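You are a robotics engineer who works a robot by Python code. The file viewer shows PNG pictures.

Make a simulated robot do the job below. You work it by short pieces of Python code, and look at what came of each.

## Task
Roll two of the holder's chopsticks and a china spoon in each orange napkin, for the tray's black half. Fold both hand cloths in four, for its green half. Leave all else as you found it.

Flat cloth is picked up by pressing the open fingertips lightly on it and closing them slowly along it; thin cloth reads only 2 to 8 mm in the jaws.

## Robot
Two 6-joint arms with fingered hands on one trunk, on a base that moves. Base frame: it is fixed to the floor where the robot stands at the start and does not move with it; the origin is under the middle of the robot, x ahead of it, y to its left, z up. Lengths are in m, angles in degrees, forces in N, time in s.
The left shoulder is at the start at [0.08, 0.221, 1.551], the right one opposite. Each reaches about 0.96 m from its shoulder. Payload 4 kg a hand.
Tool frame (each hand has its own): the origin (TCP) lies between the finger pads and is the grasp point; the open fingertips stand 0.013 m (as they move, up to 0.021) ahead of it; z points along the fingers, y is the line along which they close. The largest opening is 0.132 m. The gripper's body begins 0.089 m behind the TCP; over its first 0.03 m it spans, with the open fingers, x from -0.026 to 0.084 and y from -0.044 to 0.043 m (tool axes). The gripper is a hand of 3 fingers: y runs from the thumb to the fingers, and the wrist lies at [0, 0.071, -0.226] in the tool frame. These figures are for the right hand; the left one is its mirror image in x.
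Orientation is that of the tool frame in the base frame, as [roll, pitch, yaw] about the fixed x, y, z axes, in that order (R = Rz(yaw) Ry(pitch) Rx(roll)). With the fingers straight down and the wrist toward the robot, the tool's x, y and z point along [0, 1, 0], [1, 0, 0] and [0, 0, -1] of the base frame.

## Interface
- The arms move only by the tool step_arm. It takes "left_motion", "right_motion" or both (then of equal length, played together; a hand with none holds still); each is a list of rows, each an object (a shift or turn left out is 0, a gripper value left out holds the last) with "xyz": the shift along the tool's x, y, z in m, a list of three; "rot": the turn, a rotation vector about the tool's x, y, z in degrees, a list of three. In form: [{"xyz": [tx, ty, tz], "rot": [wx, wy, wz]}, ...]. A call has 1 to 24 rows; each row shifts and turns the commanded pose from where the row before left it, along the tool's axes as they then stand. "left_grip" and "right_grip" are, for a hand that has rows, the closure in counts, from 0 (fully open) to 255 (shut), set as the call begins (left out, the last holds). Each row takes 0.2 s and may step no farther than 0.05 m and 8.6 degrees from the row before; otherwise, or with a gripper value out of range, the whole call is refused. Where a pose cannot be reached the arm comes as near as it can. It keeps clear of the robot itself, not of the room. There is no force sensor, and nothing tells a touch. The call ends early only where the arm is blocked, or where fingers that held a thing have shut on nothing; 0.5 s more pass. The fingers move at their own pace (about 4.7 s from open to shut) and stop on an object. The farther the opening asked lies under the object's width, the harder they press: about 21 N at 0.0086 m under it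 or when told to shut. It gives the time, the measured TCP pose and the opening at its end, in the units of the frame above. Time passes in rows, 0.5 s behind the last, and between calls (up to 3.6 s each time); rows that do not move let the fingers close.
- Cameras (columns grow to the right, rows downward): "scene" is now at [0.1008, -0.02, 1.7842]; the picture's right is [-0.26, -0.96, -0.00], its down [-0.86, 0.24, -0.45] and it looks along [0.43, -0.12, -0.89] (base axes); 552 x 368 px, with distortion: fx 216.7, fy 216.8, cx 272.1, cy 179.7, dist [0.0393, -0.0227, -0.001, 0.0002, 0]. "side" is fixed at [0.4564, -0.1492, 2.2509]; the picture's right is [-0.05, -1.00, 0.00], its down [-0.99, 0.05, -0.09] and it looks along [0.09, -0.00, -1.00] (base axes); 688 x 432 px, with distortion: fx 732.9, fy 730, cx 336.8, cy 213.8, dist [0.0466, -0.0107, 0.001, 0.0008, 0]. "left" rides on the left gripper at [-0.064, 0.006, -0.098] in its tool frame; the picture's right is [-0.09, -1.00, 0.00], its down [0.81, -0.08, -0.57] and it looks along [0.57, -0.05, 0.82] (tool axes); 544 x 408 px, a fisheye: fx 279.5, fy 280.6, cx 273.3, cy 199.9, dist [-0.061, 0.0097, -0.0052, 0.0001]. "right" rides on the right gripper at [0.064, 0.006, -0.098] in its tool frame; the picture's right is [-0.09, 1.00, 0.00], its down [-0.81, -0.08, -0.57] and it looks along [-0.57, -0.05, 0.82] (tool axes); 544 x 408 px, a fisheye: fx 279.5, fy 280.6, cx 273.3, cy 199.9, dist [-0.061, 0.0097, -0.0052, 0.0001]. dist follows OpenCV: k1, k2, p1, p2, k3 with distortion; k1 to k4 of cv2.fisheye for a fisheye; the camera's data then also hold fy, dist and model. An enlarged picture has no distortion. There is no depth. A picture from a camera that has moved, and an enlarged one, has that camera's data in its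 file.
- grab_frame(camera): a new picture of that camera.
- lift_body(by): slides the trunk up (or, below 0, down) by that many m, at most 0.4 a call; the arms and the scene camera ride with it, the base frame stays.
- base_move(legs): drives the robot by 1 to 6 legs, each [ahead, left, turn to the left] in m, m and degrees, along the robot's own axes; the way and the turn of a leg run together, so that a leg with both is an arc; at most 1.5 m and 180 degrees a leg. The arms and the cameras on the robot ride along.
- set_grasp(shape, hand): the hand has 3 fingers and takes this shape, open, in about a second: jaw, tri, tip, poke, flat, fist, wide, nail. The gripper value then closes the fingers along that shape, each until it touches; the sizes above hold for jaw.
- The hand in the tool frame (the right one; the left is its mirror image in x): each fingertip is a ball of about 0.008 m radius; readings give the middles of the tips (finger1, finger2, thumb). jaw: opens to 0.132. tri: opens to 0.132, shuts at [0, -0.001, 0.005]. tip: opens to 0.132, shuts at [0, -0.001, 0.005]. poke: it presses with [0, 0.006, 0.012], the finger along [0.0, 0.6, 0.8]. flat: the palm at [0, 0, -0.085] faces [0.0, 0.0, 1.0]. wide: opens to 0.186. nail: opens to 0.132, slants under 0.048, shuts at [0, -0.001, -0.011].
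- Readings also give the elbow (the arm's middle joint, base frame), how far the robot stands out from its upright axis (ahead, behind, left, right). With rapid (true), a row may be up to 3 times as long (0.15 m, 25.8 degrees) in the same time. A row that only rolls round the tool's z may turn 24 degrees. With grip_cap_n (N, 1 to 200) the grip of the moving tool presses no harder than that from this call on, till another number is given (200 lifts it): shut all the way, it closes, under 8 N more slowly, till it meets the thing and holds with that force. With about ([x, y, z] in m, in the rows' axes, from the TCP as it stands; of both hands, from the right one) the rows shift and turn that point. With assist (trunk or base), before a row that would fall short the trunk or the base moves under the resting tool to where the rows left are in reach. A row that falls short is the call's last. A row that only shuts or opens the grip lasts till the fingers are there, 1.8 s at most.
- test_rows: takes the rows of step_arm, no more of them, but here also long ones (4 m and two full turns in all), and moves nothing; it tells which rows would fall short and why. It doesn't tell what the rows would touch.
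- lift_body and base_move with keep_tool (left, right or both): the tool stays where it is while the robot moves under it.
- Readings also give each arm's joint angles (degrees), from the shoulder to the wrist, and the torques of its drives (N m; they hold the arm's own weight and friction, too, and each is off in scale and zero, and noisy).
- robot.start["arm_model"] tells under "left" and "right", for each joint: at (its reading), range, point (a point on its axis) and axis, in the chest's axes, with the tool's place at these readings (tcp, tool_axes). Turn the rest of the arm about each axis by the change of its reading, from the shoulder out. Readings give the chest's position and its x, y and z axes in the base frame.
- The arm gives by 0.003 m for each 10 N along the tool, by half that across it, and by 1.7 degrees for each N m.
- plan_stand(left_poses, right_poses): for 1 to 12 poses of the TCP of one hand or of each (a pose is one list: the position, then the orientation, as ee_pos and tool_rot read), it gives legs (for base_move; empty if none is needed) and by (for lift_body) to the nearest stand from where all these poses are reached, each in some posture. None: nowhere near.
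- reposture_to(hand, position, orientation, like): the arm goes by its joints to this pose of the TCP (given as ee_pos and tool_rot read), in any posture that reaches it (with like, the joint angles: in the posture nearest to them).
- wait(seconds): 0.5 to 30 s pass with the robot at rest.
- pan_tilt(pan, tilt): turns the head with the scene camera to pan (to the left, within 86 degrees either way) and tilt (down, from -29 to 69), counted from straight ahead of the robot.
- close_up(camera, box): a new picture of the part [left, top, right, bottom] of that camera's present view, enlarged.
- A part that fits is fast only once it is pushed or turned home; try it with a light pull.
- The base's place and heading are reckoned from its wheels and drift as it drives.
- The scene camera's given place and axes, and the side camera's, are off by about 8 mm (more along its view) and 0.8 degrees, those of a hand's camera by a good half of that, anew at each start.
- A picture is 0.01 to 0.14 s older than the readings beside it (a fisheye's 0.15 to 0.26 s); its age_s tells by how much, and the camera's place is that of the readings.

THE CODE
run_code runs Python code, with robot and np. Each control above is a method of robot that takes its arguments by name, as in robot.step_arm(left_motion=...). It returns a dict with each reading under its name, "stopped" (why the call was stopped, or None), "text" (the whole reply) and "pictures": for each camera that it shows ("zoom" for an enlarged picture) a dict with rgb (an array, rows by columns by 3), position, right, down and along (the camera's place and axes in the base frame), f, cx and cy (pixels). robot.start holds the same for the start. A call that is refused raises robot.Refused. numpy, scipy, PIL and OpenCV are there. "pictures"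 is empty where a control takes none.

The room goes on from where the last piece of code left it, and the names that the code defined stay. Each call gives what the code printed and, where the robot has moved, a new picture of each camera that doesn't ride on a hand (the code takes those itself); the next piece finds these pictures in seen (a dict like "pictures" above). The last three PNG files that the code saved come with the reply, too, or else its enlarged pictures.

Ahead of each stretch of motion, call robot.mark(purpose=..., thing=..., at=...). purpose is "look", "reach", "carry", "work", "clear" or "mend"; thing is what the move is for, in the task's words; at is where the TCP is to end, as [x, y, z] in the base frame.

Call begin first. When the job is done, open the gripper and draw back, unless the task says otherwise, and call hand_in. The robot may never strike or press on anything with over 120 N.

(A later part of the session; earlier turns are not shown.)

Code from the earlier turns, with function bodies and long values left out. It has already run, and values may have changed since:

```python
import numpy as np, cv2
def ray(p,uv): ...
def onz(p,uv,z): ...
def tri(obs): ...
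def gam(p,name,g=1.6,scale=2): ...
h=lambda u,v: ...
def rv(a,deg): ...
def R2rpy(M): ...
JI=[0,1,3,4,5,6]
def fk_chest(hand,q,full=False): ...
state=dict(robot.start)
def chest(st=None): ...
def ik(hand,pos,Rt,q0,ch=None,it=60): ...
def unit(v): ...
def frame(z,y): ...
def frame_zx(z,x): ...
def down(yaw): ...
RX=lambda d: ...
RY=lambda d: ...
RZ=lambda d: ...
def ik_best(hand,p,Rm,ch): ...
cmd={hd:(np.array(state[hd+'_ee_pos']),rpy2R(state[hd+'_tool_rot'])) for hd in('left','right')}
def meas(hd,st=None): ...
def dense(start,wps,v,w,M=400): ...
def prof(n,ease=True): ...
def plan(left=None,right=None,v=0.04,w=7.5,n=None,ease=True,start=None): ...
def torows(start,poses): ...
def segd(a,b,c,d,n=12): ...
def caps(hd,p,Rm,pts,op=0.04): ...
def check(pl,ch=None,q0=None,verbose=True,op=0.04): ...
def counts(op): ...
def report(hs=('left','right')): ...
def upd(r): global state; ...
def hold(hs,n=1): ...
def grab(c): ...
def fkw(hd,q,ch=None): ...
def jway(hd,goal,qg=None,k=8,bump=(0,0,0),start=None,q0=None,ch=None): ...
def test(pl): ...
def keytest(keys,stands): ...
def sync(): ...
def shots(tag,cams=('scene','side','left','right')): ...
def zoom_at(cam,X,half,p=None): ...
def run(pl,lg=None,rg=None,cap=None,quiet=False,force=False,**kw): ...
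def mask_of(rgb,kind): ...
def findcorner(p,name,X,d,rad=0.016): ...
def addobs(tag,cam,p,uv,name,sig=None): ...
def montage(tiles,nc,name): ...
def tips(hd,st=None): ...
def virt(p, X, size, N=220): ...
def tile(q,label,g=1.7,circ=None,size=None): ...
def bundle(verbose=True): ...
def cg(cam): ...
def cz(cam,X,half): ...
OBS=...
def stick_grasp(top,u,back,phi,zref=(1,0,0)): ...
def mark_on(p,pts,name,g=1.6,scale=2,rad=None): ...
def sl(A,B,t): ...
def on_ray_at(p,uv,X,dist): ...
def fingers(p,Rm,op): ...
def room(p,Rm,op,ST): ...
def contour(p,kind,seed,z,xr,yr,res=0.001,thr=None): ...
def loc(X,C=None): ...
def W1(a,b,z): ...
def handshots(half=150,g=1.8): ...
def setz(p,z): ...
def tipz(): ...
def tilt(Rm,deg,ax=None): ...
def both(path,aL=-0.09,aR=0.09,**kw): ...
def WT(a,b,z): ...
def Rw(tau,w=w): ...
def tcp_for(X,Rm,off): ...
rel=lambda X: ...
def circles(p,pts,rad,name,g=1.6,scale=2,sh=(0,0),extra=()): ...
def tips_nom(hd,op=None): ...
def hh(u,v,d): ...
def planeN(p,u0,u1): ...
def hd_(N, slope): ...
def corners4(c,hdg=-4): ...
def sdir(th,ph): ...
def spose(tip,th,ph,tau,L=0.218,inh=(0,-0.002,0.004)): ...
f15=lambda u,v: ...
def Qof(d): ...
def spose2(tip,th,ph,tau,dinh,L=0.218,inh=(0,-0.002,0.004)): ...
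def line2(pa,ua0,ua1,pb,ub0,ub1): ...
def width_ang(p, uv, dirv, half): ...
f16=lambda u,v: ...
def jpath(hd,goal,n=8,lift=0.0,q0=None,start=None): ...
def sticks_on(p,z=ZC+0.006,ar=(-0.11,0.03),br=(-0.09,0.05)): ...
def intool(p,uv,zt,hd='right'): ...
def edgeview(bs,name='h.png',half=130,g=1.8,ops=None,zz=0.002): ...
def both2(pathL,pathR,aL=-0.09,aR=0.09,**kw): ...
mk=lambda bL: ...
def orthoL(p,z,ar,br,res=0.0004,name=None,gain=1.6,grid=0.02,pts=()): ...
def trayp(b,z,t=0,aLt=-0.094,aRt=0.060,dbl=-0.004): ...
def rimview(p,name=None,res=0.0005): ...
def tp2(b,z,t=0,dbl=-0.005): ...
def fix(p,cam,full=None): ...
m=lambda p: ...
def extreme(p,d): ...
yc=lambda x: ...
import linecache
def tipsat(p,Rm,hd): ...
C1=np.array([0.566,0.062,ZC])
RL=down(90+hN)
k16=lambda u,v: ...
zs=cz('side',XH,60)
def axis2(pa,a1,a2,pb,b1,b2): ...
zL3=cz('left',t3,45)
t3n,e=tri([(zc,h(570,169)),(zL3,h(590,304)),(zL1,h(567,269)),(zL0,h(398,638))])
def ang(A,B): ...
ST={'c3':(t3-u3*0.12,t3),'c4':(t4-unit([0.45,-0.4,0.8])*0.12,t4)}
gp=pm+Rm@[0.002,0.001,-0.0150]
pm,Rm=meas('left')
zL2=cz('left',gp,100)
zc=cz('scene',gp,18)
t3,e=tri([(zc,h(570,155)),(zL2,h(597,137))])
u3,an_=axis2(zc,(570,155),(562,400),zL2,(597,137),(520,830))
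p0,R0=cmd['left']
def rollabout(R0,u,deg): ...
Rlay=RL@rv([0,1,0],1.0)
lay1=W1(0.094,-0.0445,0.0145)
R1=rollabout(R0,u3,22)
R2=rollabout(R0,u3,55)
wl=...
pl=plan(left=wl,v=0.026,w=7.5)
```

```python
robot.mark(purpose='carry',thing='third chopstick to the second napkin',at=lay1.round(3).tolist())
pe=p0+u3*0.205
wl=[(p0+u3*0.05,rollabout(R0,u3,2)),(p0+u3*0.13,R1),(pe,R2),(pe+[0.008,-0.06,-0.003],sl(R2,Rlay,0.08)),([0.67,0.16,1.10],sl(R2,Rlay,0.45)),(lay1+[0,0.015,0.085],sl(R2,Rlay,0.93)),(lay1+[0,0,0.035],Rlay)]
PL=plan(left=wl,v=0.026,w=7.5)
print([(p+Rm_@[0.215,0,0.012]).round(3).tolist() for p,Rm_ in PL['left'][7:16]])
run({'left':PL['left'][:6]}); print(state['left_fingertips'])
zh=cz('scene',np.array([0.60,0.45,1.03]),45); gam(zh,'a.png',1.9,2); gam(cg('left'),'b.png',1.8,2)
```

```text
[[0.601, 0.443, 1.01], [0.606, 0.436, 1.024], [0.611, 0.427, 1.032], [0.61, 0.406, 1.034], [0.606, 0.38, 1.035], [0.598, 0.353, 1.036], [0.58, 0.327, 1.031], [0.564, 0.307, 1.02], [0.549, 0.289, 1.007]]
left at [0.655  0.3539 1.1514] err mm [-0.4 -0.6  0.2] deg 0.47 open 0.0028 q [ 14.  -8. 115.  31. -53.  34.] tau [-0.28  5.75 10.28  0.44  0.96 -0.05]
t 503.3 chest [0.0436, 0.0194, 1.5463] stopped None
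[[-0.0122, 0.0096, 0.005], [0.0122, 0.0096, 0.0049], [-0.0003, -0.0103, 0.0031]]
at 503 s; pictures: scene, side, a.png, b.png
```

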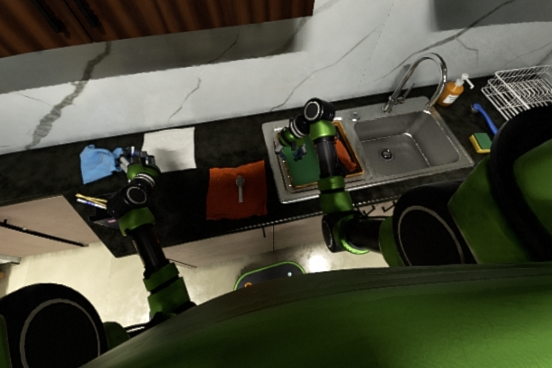

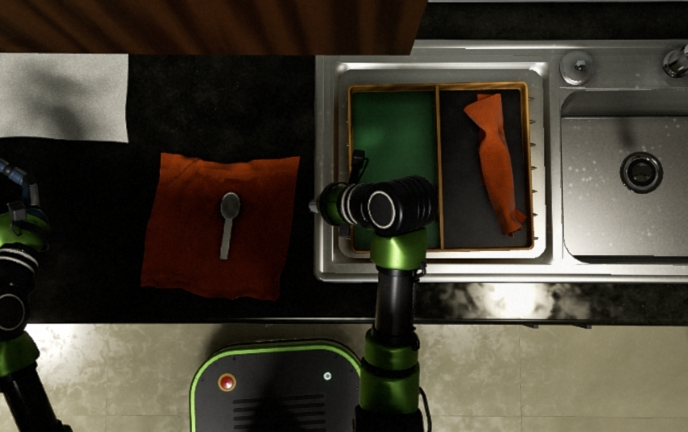

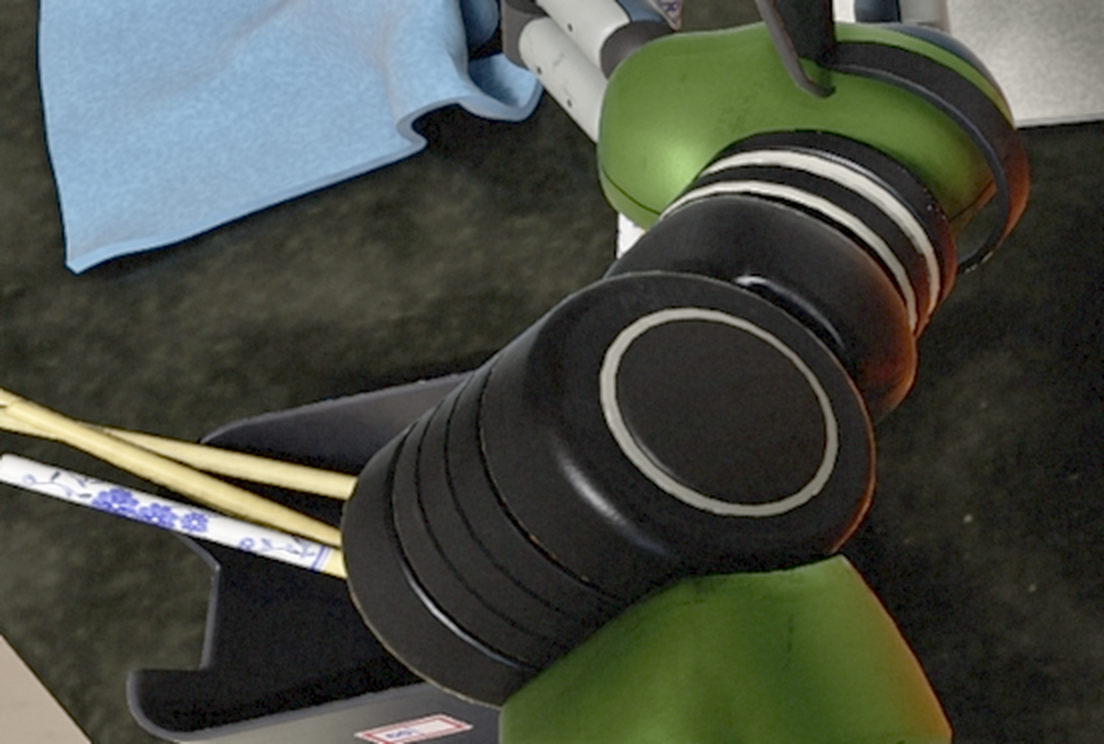

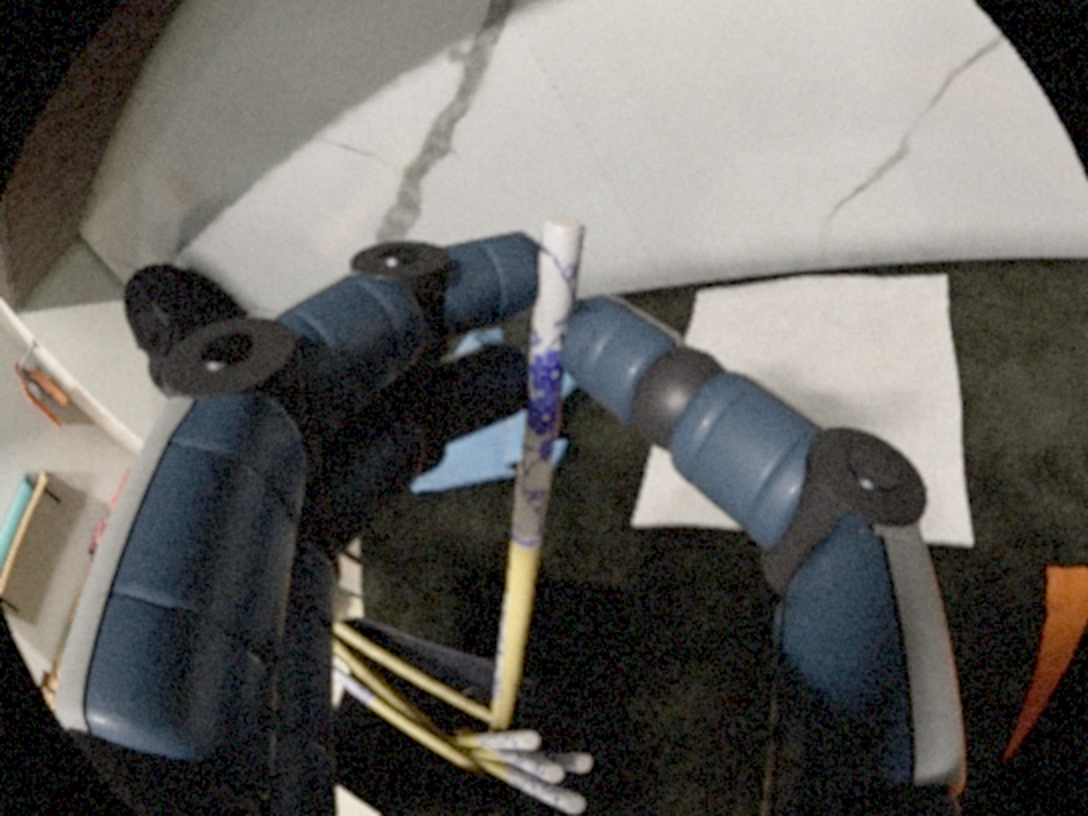

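```python
run({'left':PL['left'][6:]})
pm,Rm=meas('left'); pts=[pm+Rm@np.array([t,0,0.003+0.046*t]) for t in(-0.023,0.057,0.215)]
zl4=cz('left',pm+Rm[:,0]*0.05,200); mark_on(zl4,pts,'b.png',scale=2)
zd4=cz('side',C1,130); mark_on(zd4,pts,'c.png',scale=2)
zh=cz('scene',np.array([0.59,0.45,1.0]),30); gam(zh,'a.png',1.9,2)
```

```text
left at [6.486e-01 9.000e-04 9.102e-01] err mm [-1.4  0.2 -1.3] deg 0.65 open 0.0019 q [-18.  35.  40.  41. -75.  85.] tau [-0.22 17.03  8.48  0.49 -0.03 -0.06]
t 509.3 chest [0.0448, 0.0183, 1.5463] stopped None
at 509 s; pictures: scene, side, b.png, c.png, a.png
```

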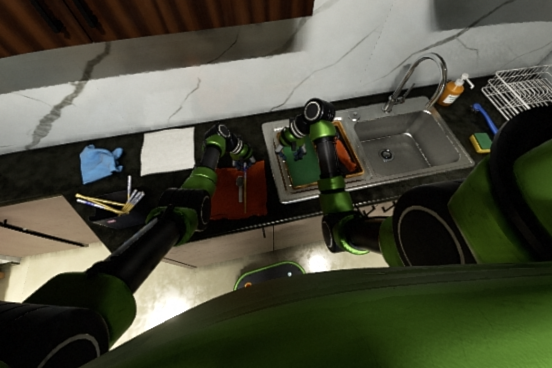

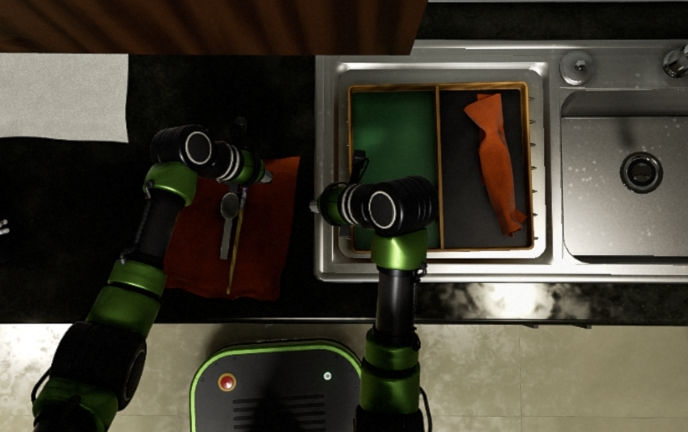

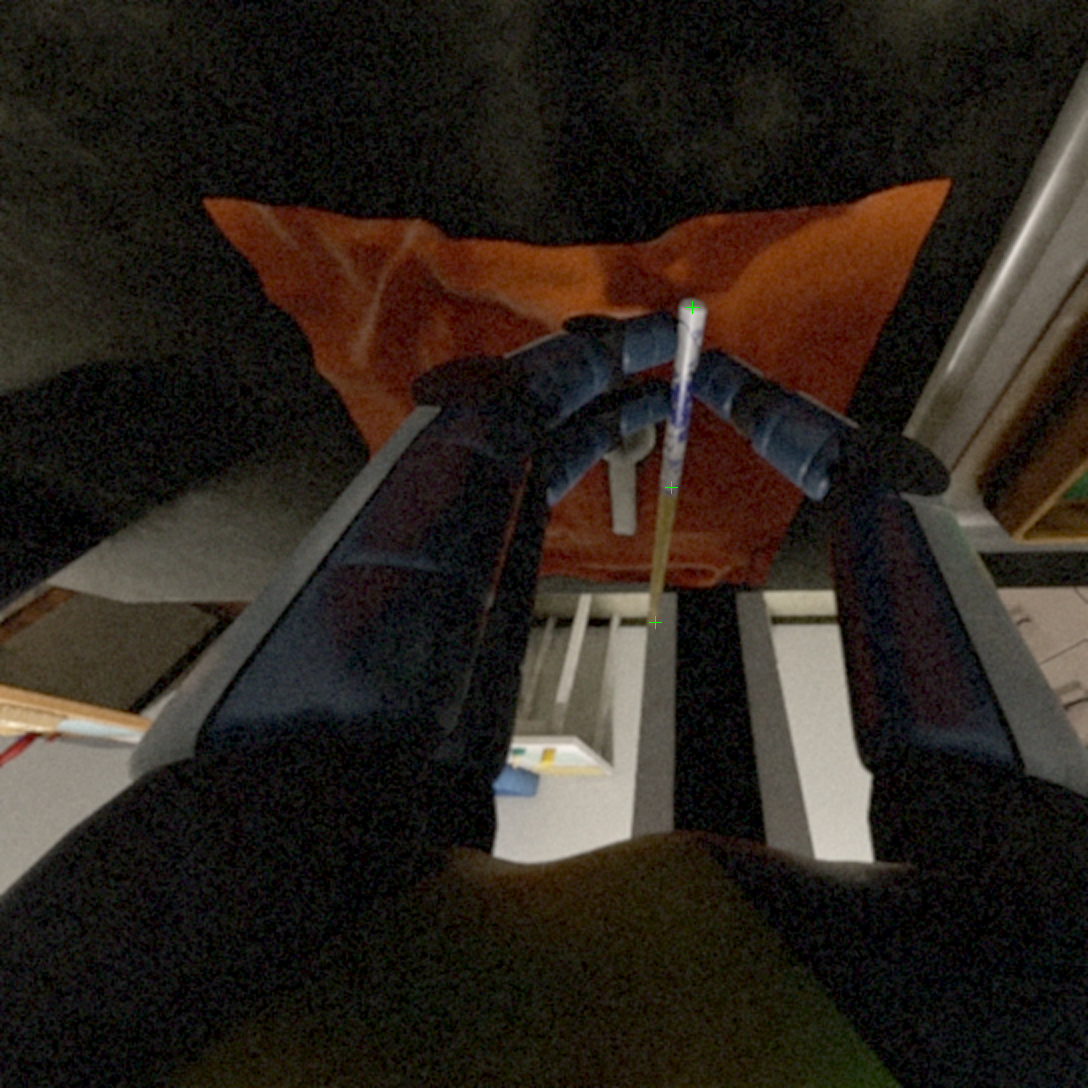

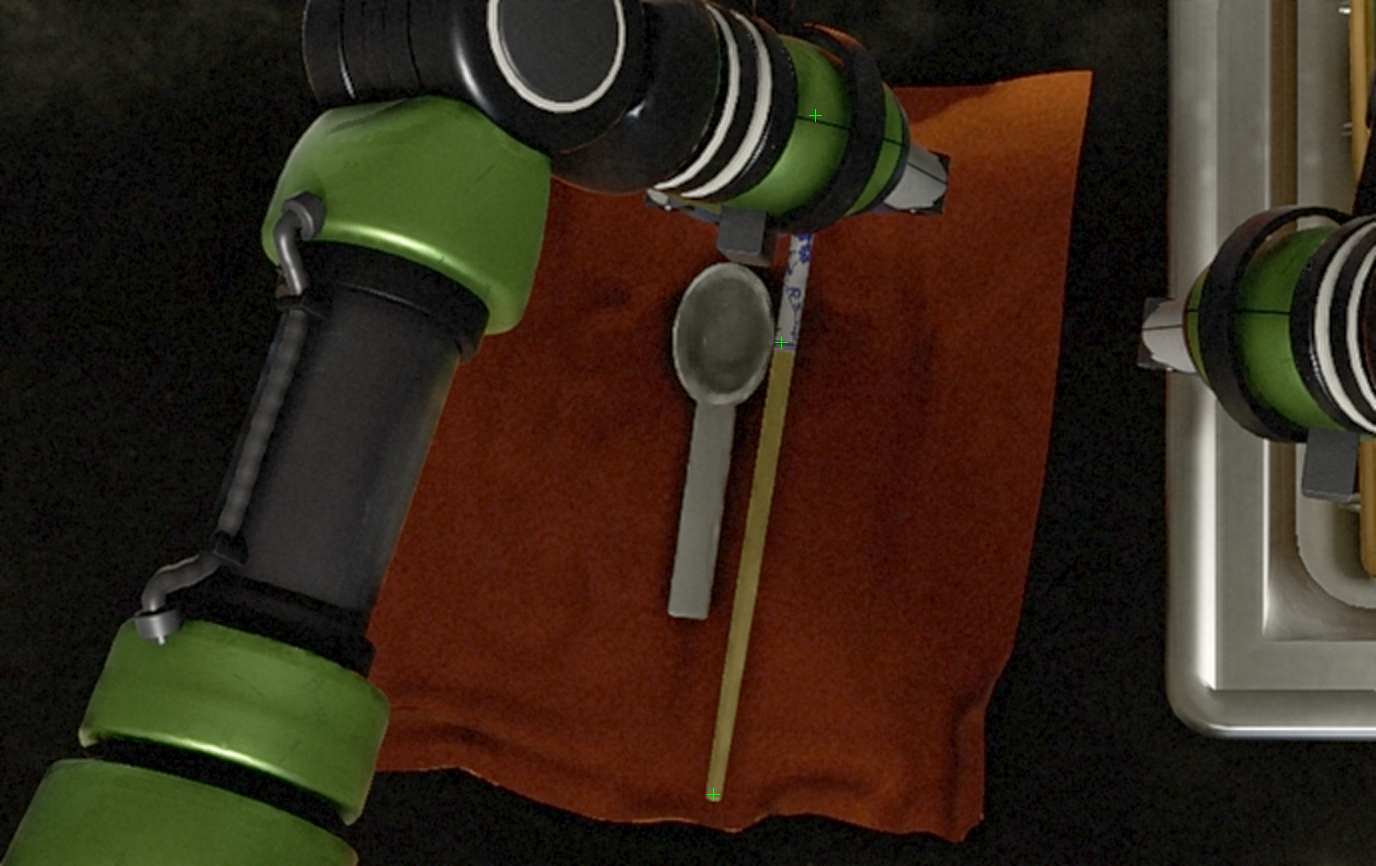

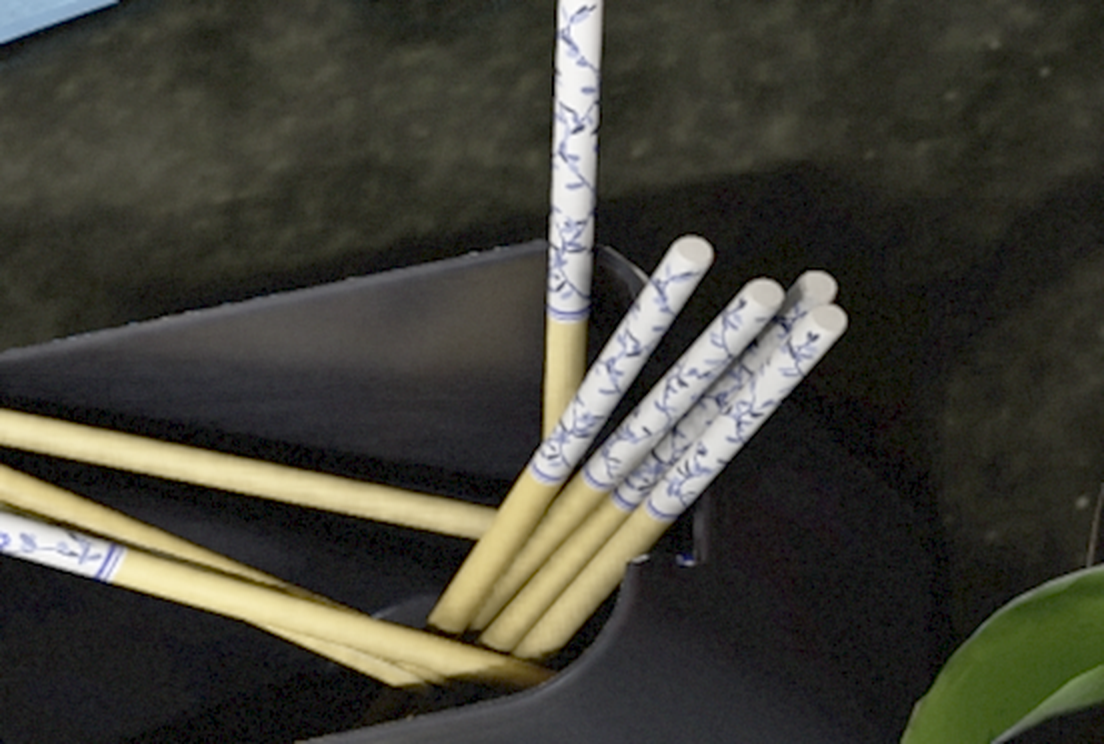

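```python
sync(); lay1=W1(0.095,-0.0435,0.0142)
run(plan(left=[(lay1+[0,0,0.008],Rlay),(lay1,Rlay)],v=0.009)); print(tipz()[0])
run(hold(['left']),lg=counts(0.016),quiet=True)
zd4=cz('side',C1,130); orthoL(zd4,0.004,(-0.15,0.15),(-0.15,0.06),res=0.0003,name='c.png',gain=2.2)
zc=cz('scene',np.array([0.62,0.43,1.04]),22); gam(zc,'a.png',1.7,2)
zs=cz('side',np.array([0.64,0.40,1.05]),30); gam(zs,'b.png',1.7,2)
```

```text
Traceback (most recent call last):
  File "code299", line 2, in <module>
    run(plan(left=[(lay1+[0,0,0.008],Rlay),(lay1,Rlay)],v=0.009)); print(tipz()[0])
    ~~~^^^^^^^^^^^^^^^^^^^^^^^^^^^^^^^^^^^^^^^^^^^^^^^^^^^^^^^^^^
  File "code17", line 9, in run
    if 'every row is in reach' not in t and not force: raise RuntimeError('not run: '+t[:700])
                                                       ^^^^^^^^^^^^^^^^^^^^^^^^^^^^^^^^^^^^^^^
RuntimeError: not run: left hand would fall short: row 4 (row 4: the arm is stretched; short by 0.004 m and 0.0 degrees; the last pose is in reach with the trunk moved by -0.1 m; with assist the robot looks for a place from which the rows are in reach)
left fingertips at the last pose, as now bent (base frame): [[0.664, 0.007, 0.871], [0.641, 0.013, 0.872], [0.649, -0.008, 0.873]]
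at 509 s; pictures: scene, side
```

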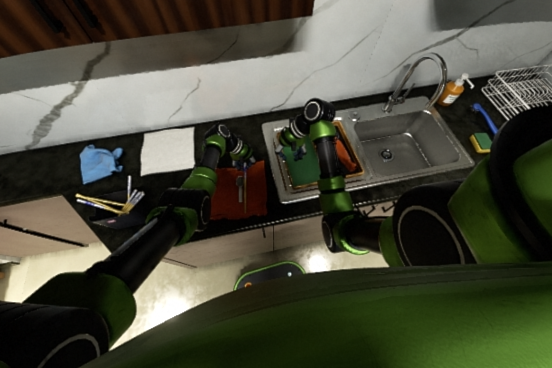

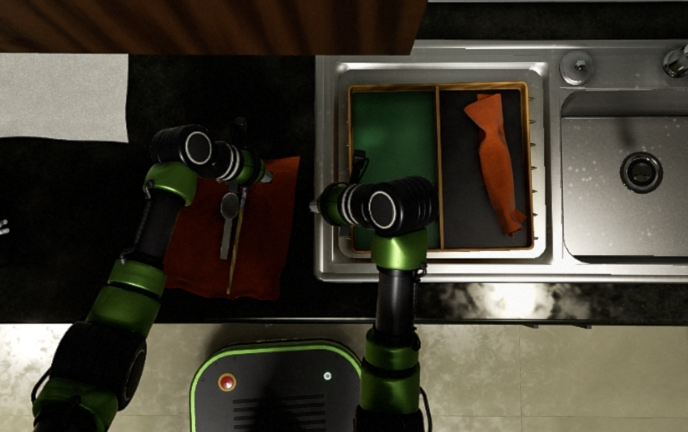

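```python
upd(robot.lift_body(by=-0.025)); sync(); report(['left'])
run(plan(left=[(lay1,Rlay)],v=0.007)); print(tipz()[0])
run(hold(['left']),lg=counts(0.016),quiet=True)
zd4=cz('side',C1,130); orthoL(zd4,0.004,(-0.15,0.15),(-0.15,0.06),res=0.0003,name='c.png',gain=2.2)
zc=cz('scene',np.array([0.62,0.43,1.04]),22); gam(zc,'a.png',1.7,2)
gam(cg('left'),'b.png',1.9,2)
```

```text
left at [6.482e-01 6.000e-04 8.863e-01] err mm [0. 0. 0.] deg 0.00 open 0.0019 q [-18.  35.  40.  41. -75.  86.] tau [-4.800e-01  1.823e+01  8.070e+00  6.000e-01  1.100e-01  1.000e-02]
t 510.4 chest [0.0443, 0.0184, 1.5214] stopped None
left at [0.6517 0.0015 0.8757] err mm [ 0.5  0.  -0.5] deg 0.28 open 0.0037 q [-17.  38.  34.  42. -72.  83.] tau [-1.3  18.39  9.14  0.61  0.19  0.05]
t 511.3 chest [0.045, 0.0182, 1.5214] stopped None
[0.8632, 0.8631, 0.8643]
at 514 s; pictures: scene, side, c.png, a.png, b.png
```

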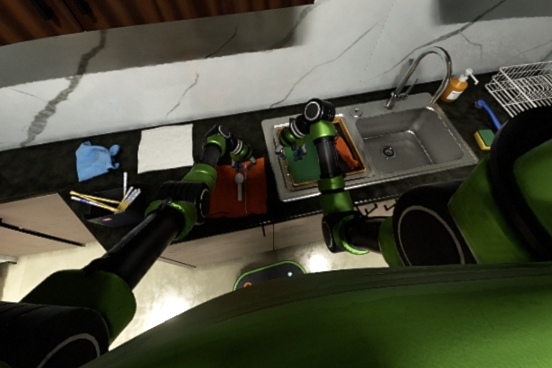

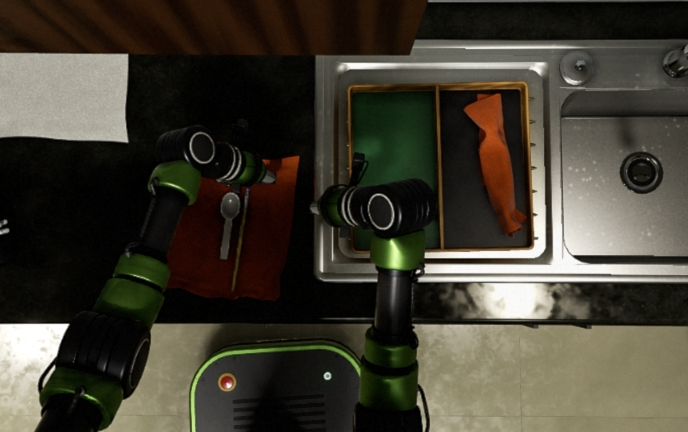

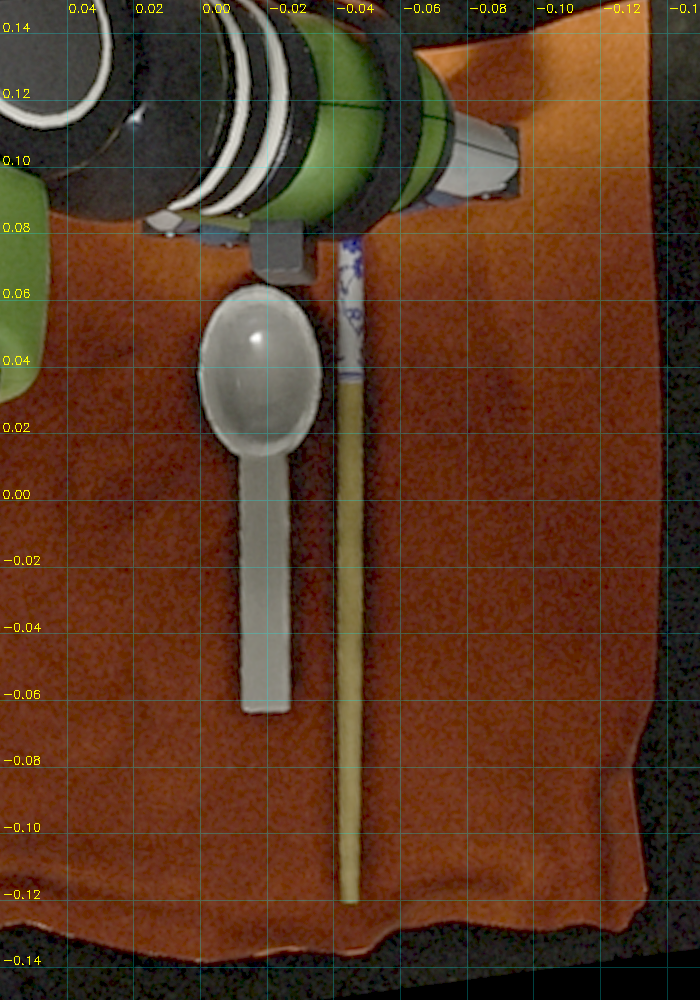

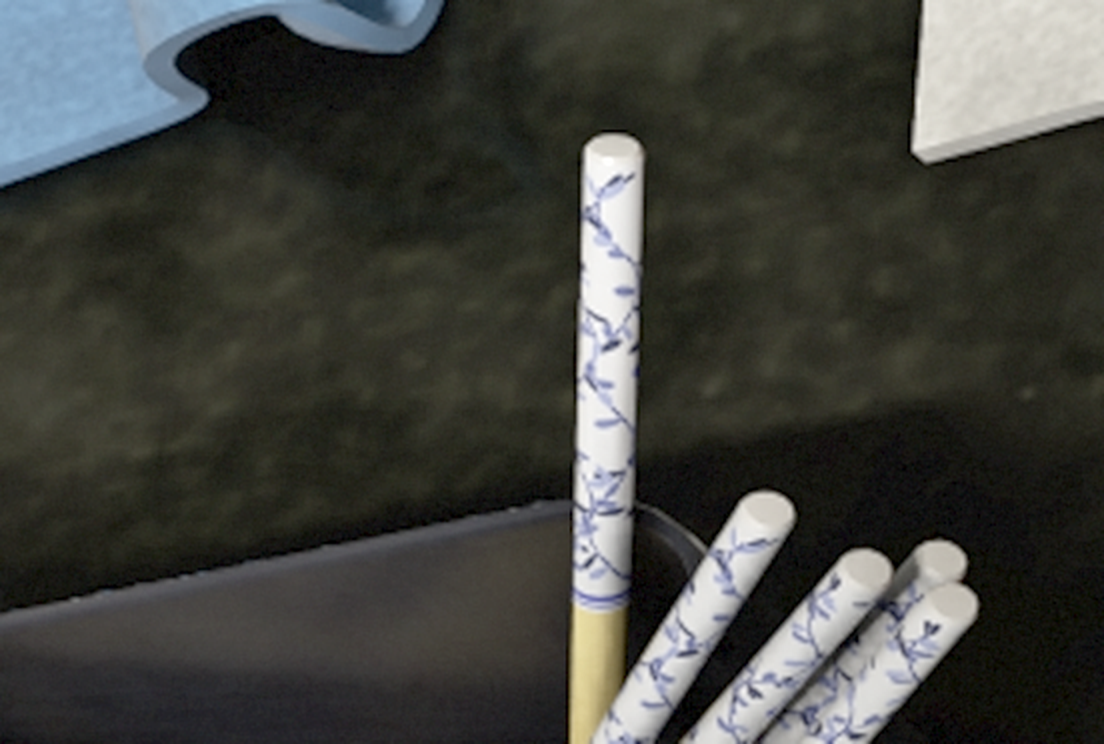

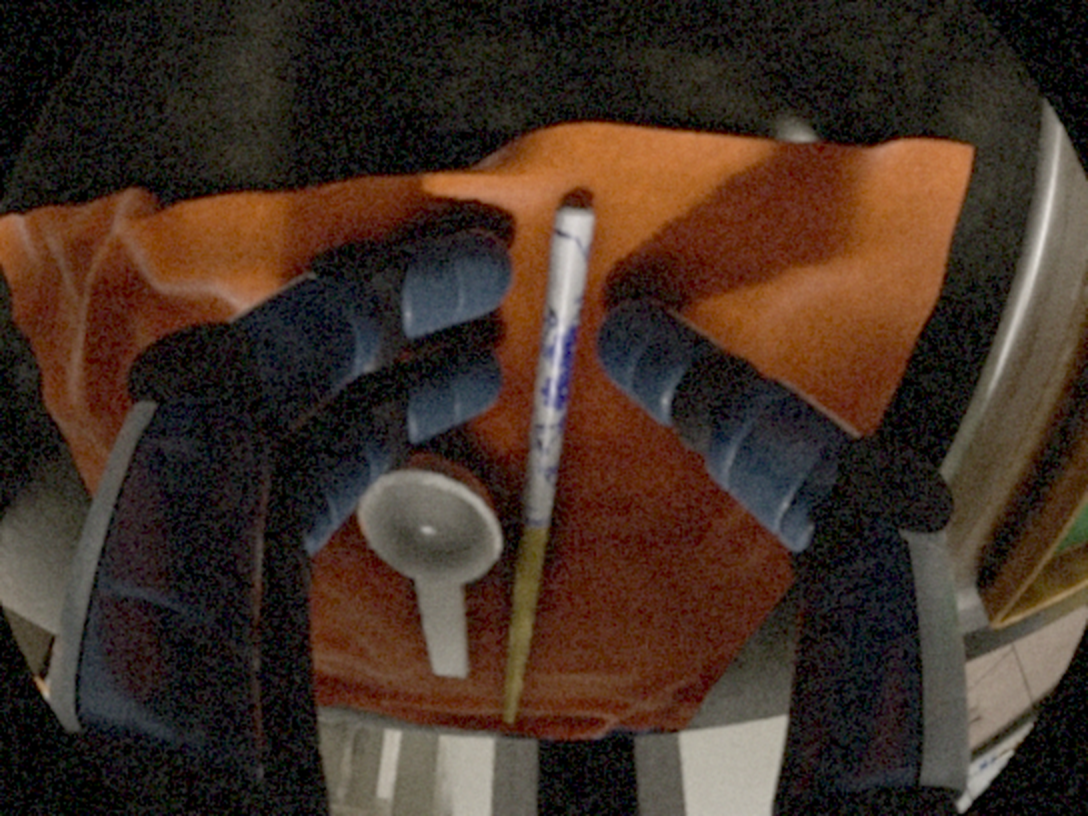

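```python
t4=onz(zc,h(613,147),1.060); b4=on_ray_at(zc,h(600,600),t4,0.0805)[0]; u4=unit(t4-b4); print(t4,u4,t4-u4*0.238)
oth={k:v for k,v in ST.items() if k not in('c3','c4')}
for phi in(-20,-10,0,10):
    gp,gR=stick_grasp(t4,u4,0.023,phi); print(phi,room(gp,gR,0.018,oth),ik_best('left',gp,gR,chest())[0][JI].round())
gp,gR=stick_grasp(t4,u4,0.023,-10); pre=gp+u4*0.033-gR[:,2]*0.018
for k_ in('c2','c5','c3'): OBS.pop(k_,None)
OBS.update({k_:(v[0],v[1],0.004) for k_,v in oth.items()}); OBS['c4']=(b4,t4,0.004)
sync()
pl=plan(left=[(lay1+[0,0.002,0.035],Rlay),([0.64,0.15,1.0],sl(Rlay,gR,0.33)),([0.615,0.30,1.07],sl(Rlay,gR,0.78)),(pre,gR)],v=0.04,w=7.5)
check(pl,op=0.02); print(min(room(p,Rm_,0.02,oth) for p,Rm_ in pl['left'])); test(pl)
```

```text
[0.63103616 0.41476556 1.06      ] [ 0.43057716 -0.45922465  0.77699165] [0.5285588  0.52406103 0.87507599]
-20 (np.float64(0.020681258336329625), 'c2') [ 23. -11. 104.  37. -44.  21.]
-10 (np.float64(0.01607504275570472), 'c2') [ 29.  -8. 105.  43. -60.  16.]
0 (np.float64(0.013188359837665345), 'c2') [ 33.  -4. 104.  47. -75.  14.]
10 (np.float64(0.009955854889179853), 'c2') [ 37.   1. 100.  50. -88.  13.]
left 15 rows; ik err 0.0000 0.0 qmin [-18. -10.  38.  22. -90.  23.] qmax [ 25.  37. 118.  41. -62.  92.] end [ 25. -10. 111.  39. -62.  23.] dq 15.0
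   near: {'c7': (0.039, 'thumb', 14), 'c5': (0.041, 'thumb', 14), 'c6': (0.054, 'thumb', 14), 'c2': (0.04, 'thumb', 14), 'c4': (0.022, 'fing', 14)}
(np.float64(0.041487655271485194), 'c7')
every row is in reach
left fingertips at the last pose, as now bent (base frame): [[0.621, 0.412, 1.09], [0.612, 0.423, 1.071], [0.621, 0.389, 1.061]]
at 514 s; pictures: scene, side
```

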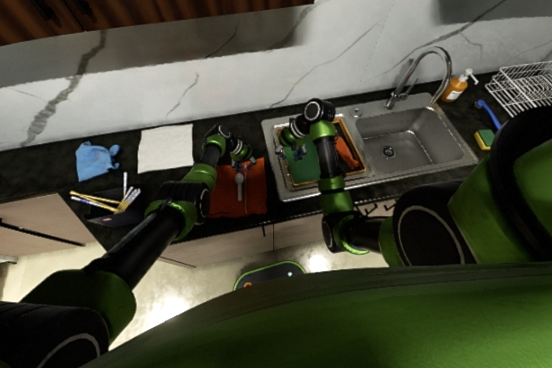

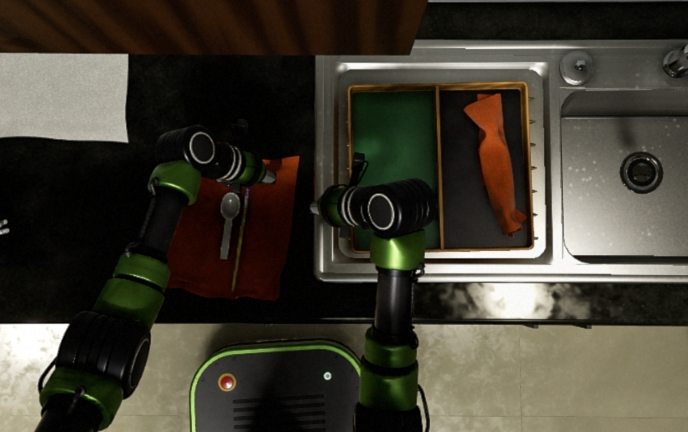

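```python
robot.mark(purpose='reach',thing='fourth chopstick in the holder',at=gp.round(3).tolist())
zc0=zc
run(pl)
zL1=cz('left',t4-u4*0.035,110); mark_on(zL1,[t4,b4]+[v[1] for v in oth.values()],'a.png',g=1.7,scale=2)
```

```text
left at [0.6149 0.4016 1.0726] err mm [-1.3 -0.7 -1.1] deg 0.44 open 0.017 q [ 26. -10. 112.  39. -62.  23.] tau [-1.18  5.85  9.9   0.46  0.9   0.02]
t 518.0 chest [0.0432, 0.0193, 1.5214] stopped None
at 518 s; pictures: scene, side, a.png
```

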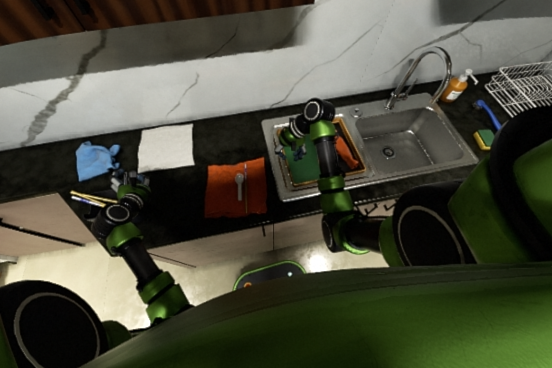

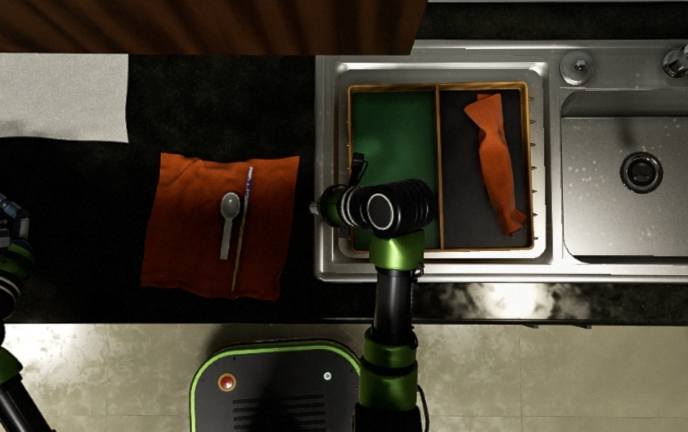

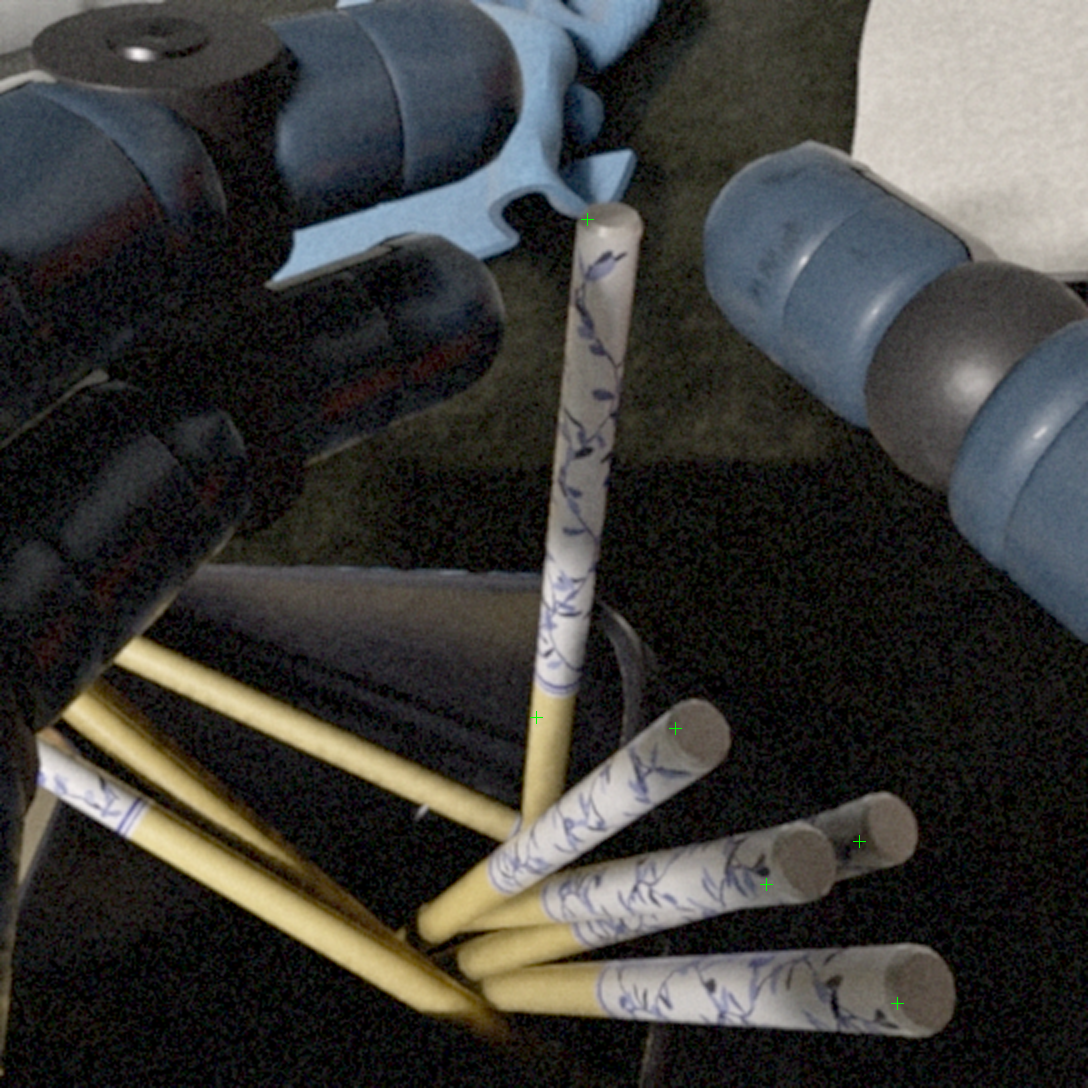

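```python
print(tri([(zc0,h(613,147)),(zL1,h(610,220))]),tri([(zc0,h(600,597)),(zL1,h(557,680))]))
dia=235/2/zL3['f']*((t3n-zL3['position'])@zL3['along']); print('dia',dia)
zW=cz('left',t4-u4*0.004,22); gam(zW,'a.png',1.7,2); print(zW['f'])
print(np.degrees(np.arccos(ray(zc0,h(613,147))[0]@ray(zL1,h(610,220))[0])))
```

```text
(array([0.63954123, 0.42065915, 1.04923615]), [0.0008, 0.0008]) (array([0.6070612 , 0.46134902, 0.98094119]), [0.0002, 0.0002])
dia 0.007017094358323601
2029.4
6.754198396815153
at 518 s; pictures: a.png
```

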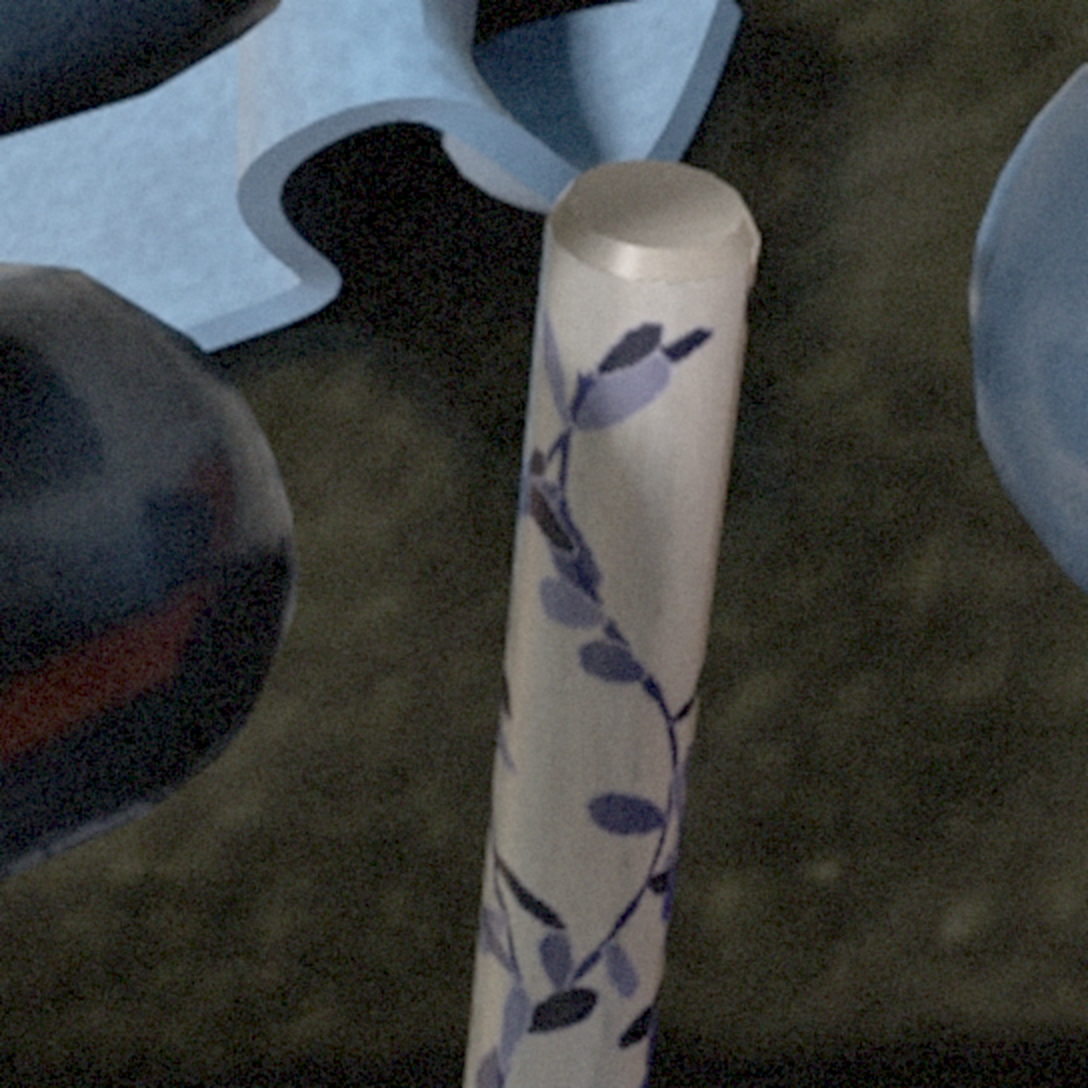

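```python
d_=ray(zW,h(655,205))[0]; t4=zW['position']+d_*0.1358/(d_@zW['along']); print(t4)
b4=on_ray_at(zL1,h(557,680),t4,0.0805)[0]; u4=unit(t4-b4); print(b4,u4,t4-u4*0.238)
sync(); gp,gR=stick_grasp(t4,u4,0.023,-14)
g1=gp-gR[:,2]*0.009+u4*0.002
pl=plan(left=[(g1+u4*0.012-gR[:,2]*0.004,gR),(g1,gR)],v=0.013); check(pl,op=0.018); print(min(room(p,Rm_,0.017,oth) for p,Rm_ in pl['left']))
run(pl)
zL2=cz('left',gp,100); mark_on(zL2,[t4,b4]+list(tips('left')),'a.png',g=1.7,scale=2)
zc=cz('scene',gp,18); mark_on(zc,[t4]+list(tips('left')),'b.png',g=1.7,scale=2)
```

```text
[0.63904768 0.41861781 1.05120329]
[0.60461355 0.45572325 0.98861154] [ 0.42775319 -0.4609371   0.77753727] [0.53724242 0.52832084 0.86614942]
left 4 rows; ik err 0.0000 0.0 qmin [ 25. -10. 103.  39. -58.  17.] qmax [ 26.  -9. 109.  41. -53.  22.] end [ 26.  -9. 103.  41. -53.  17.] dq 3.0
   near: {'c7': (0.006, 'thumb', 3), 'c5': (0.007, 'thumb', 3), 'c6': (0.016, 'thumb', 3), 'c2': (0.003, 'thumb', 3), 'c4': (0.002, 'fing', 3)}
(np.float64(0.017152743230539703), 'c2')
left at [0.6187 0.4238 1.0376] err mm [-0.4  0.7 -0.2] deg 0.19 open 0.017 q [ 27. -10. 104.  42. -53.  17.] tau [-0.44  6.2   9.13  0.63  0.69 -0.02]
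t 519.2 chest [0.0432, 0.0195, 1.5214] stopped None
at 519 s; pictures: scene, side, a.png, b.png
```

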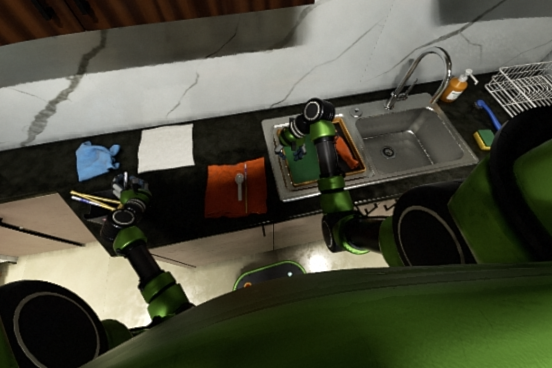

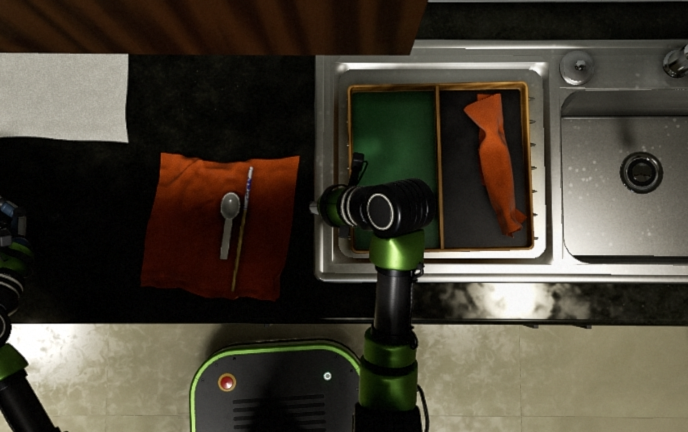

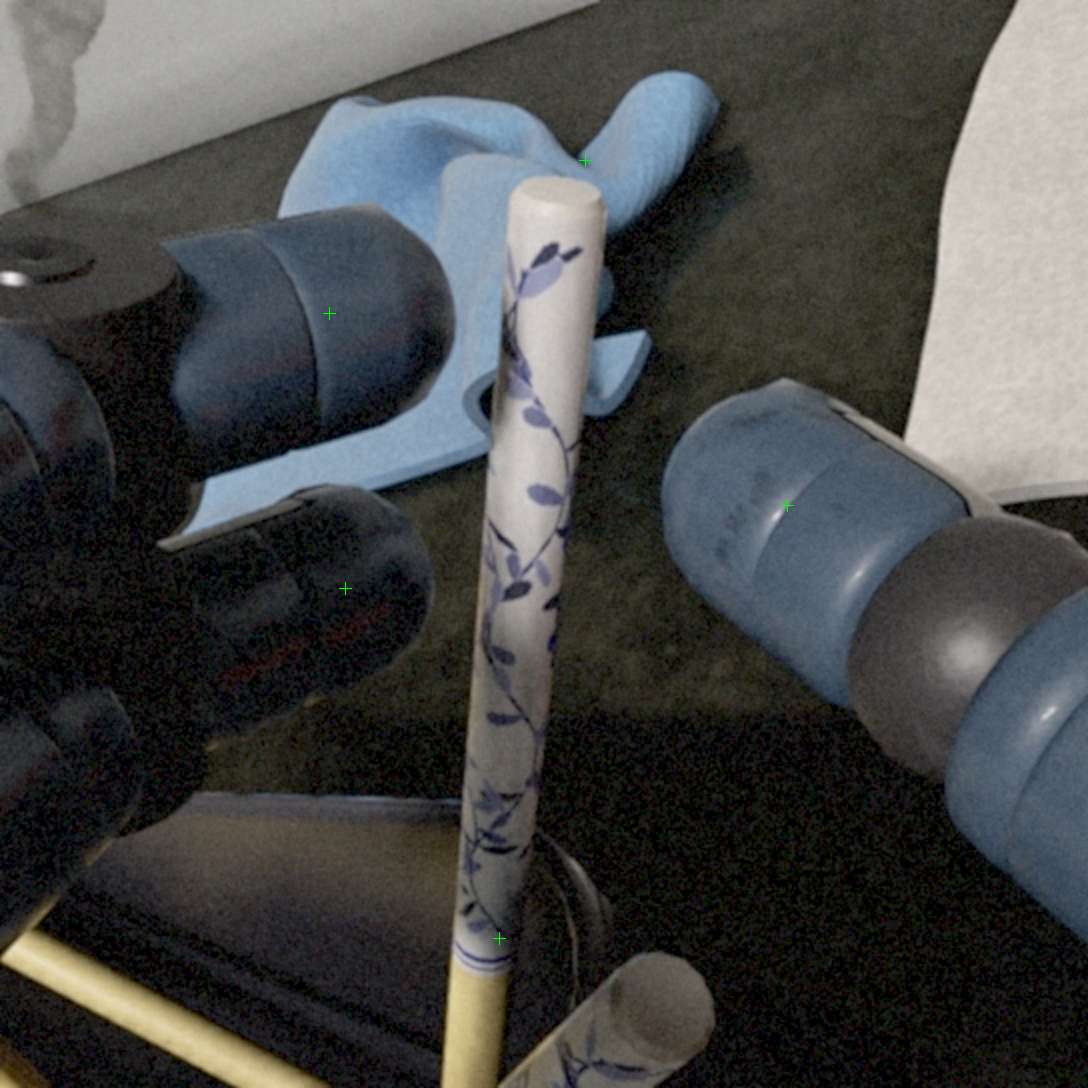

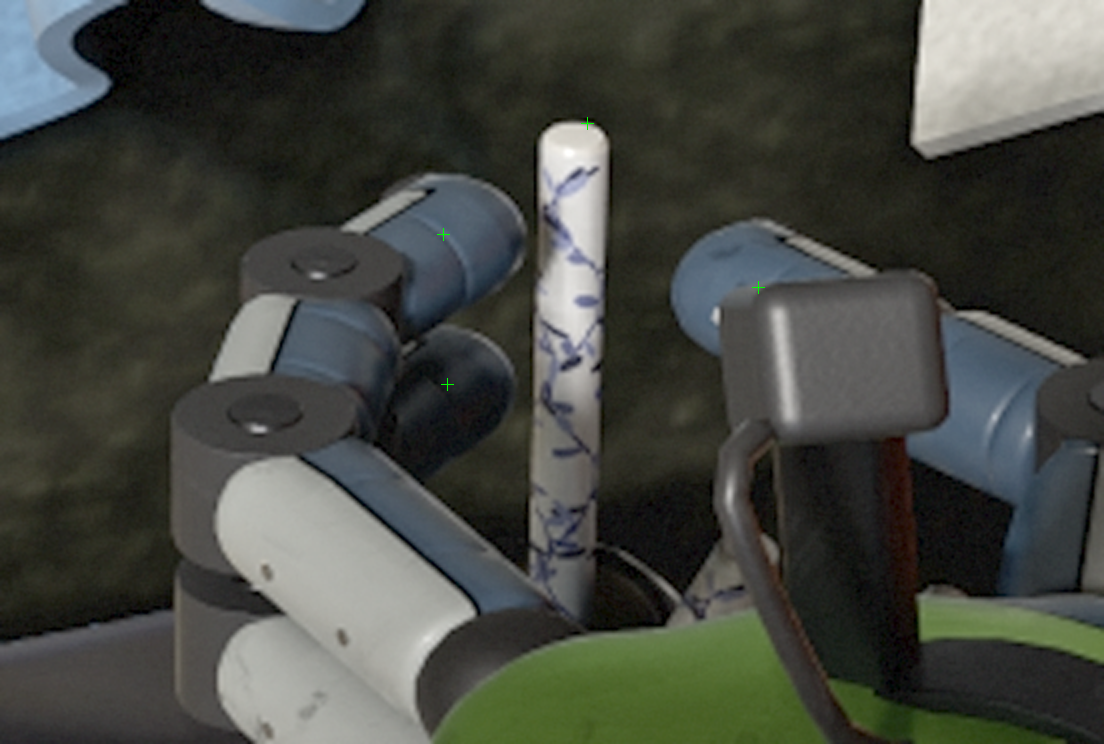

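```python
pm,Rm=meas('left')
X,e=tri([(zL2,h(558,190)),(zW,h(655,205))]); print('hand-hand',Rm.T@(X-pm),e)
X2,e=tri([(zL2,h(558,190)),(zc,h(575,135))]); print('hand-scene',Rm.T@(X2-pm),e)
B2,e=tri([(zL2,h(483,950)),(zL1,h(557,678))]); print('band',Rm.T@(B2-pm),e,np.linalg.norm(X-B2))
zW2=cz('left',X-u4*0.006,26); gam(zW2,'a.png',1.7,2)
im=zW2['rgb'].astype(float); print(zW2['f'])
```

```text
hand-hand [-0.01811237 -0.00022447  0.01821077] [0.0012, 0.0012]
hand-scene [-0.01939369  0.00079491  0.01318576] [0.0003, 0.0003]
band [0.05642282 0.00056411 0.00986797] [0.0011, 0.0011] 0.07500478432931272
2029.4
at 519 s; pictures: a.png
```

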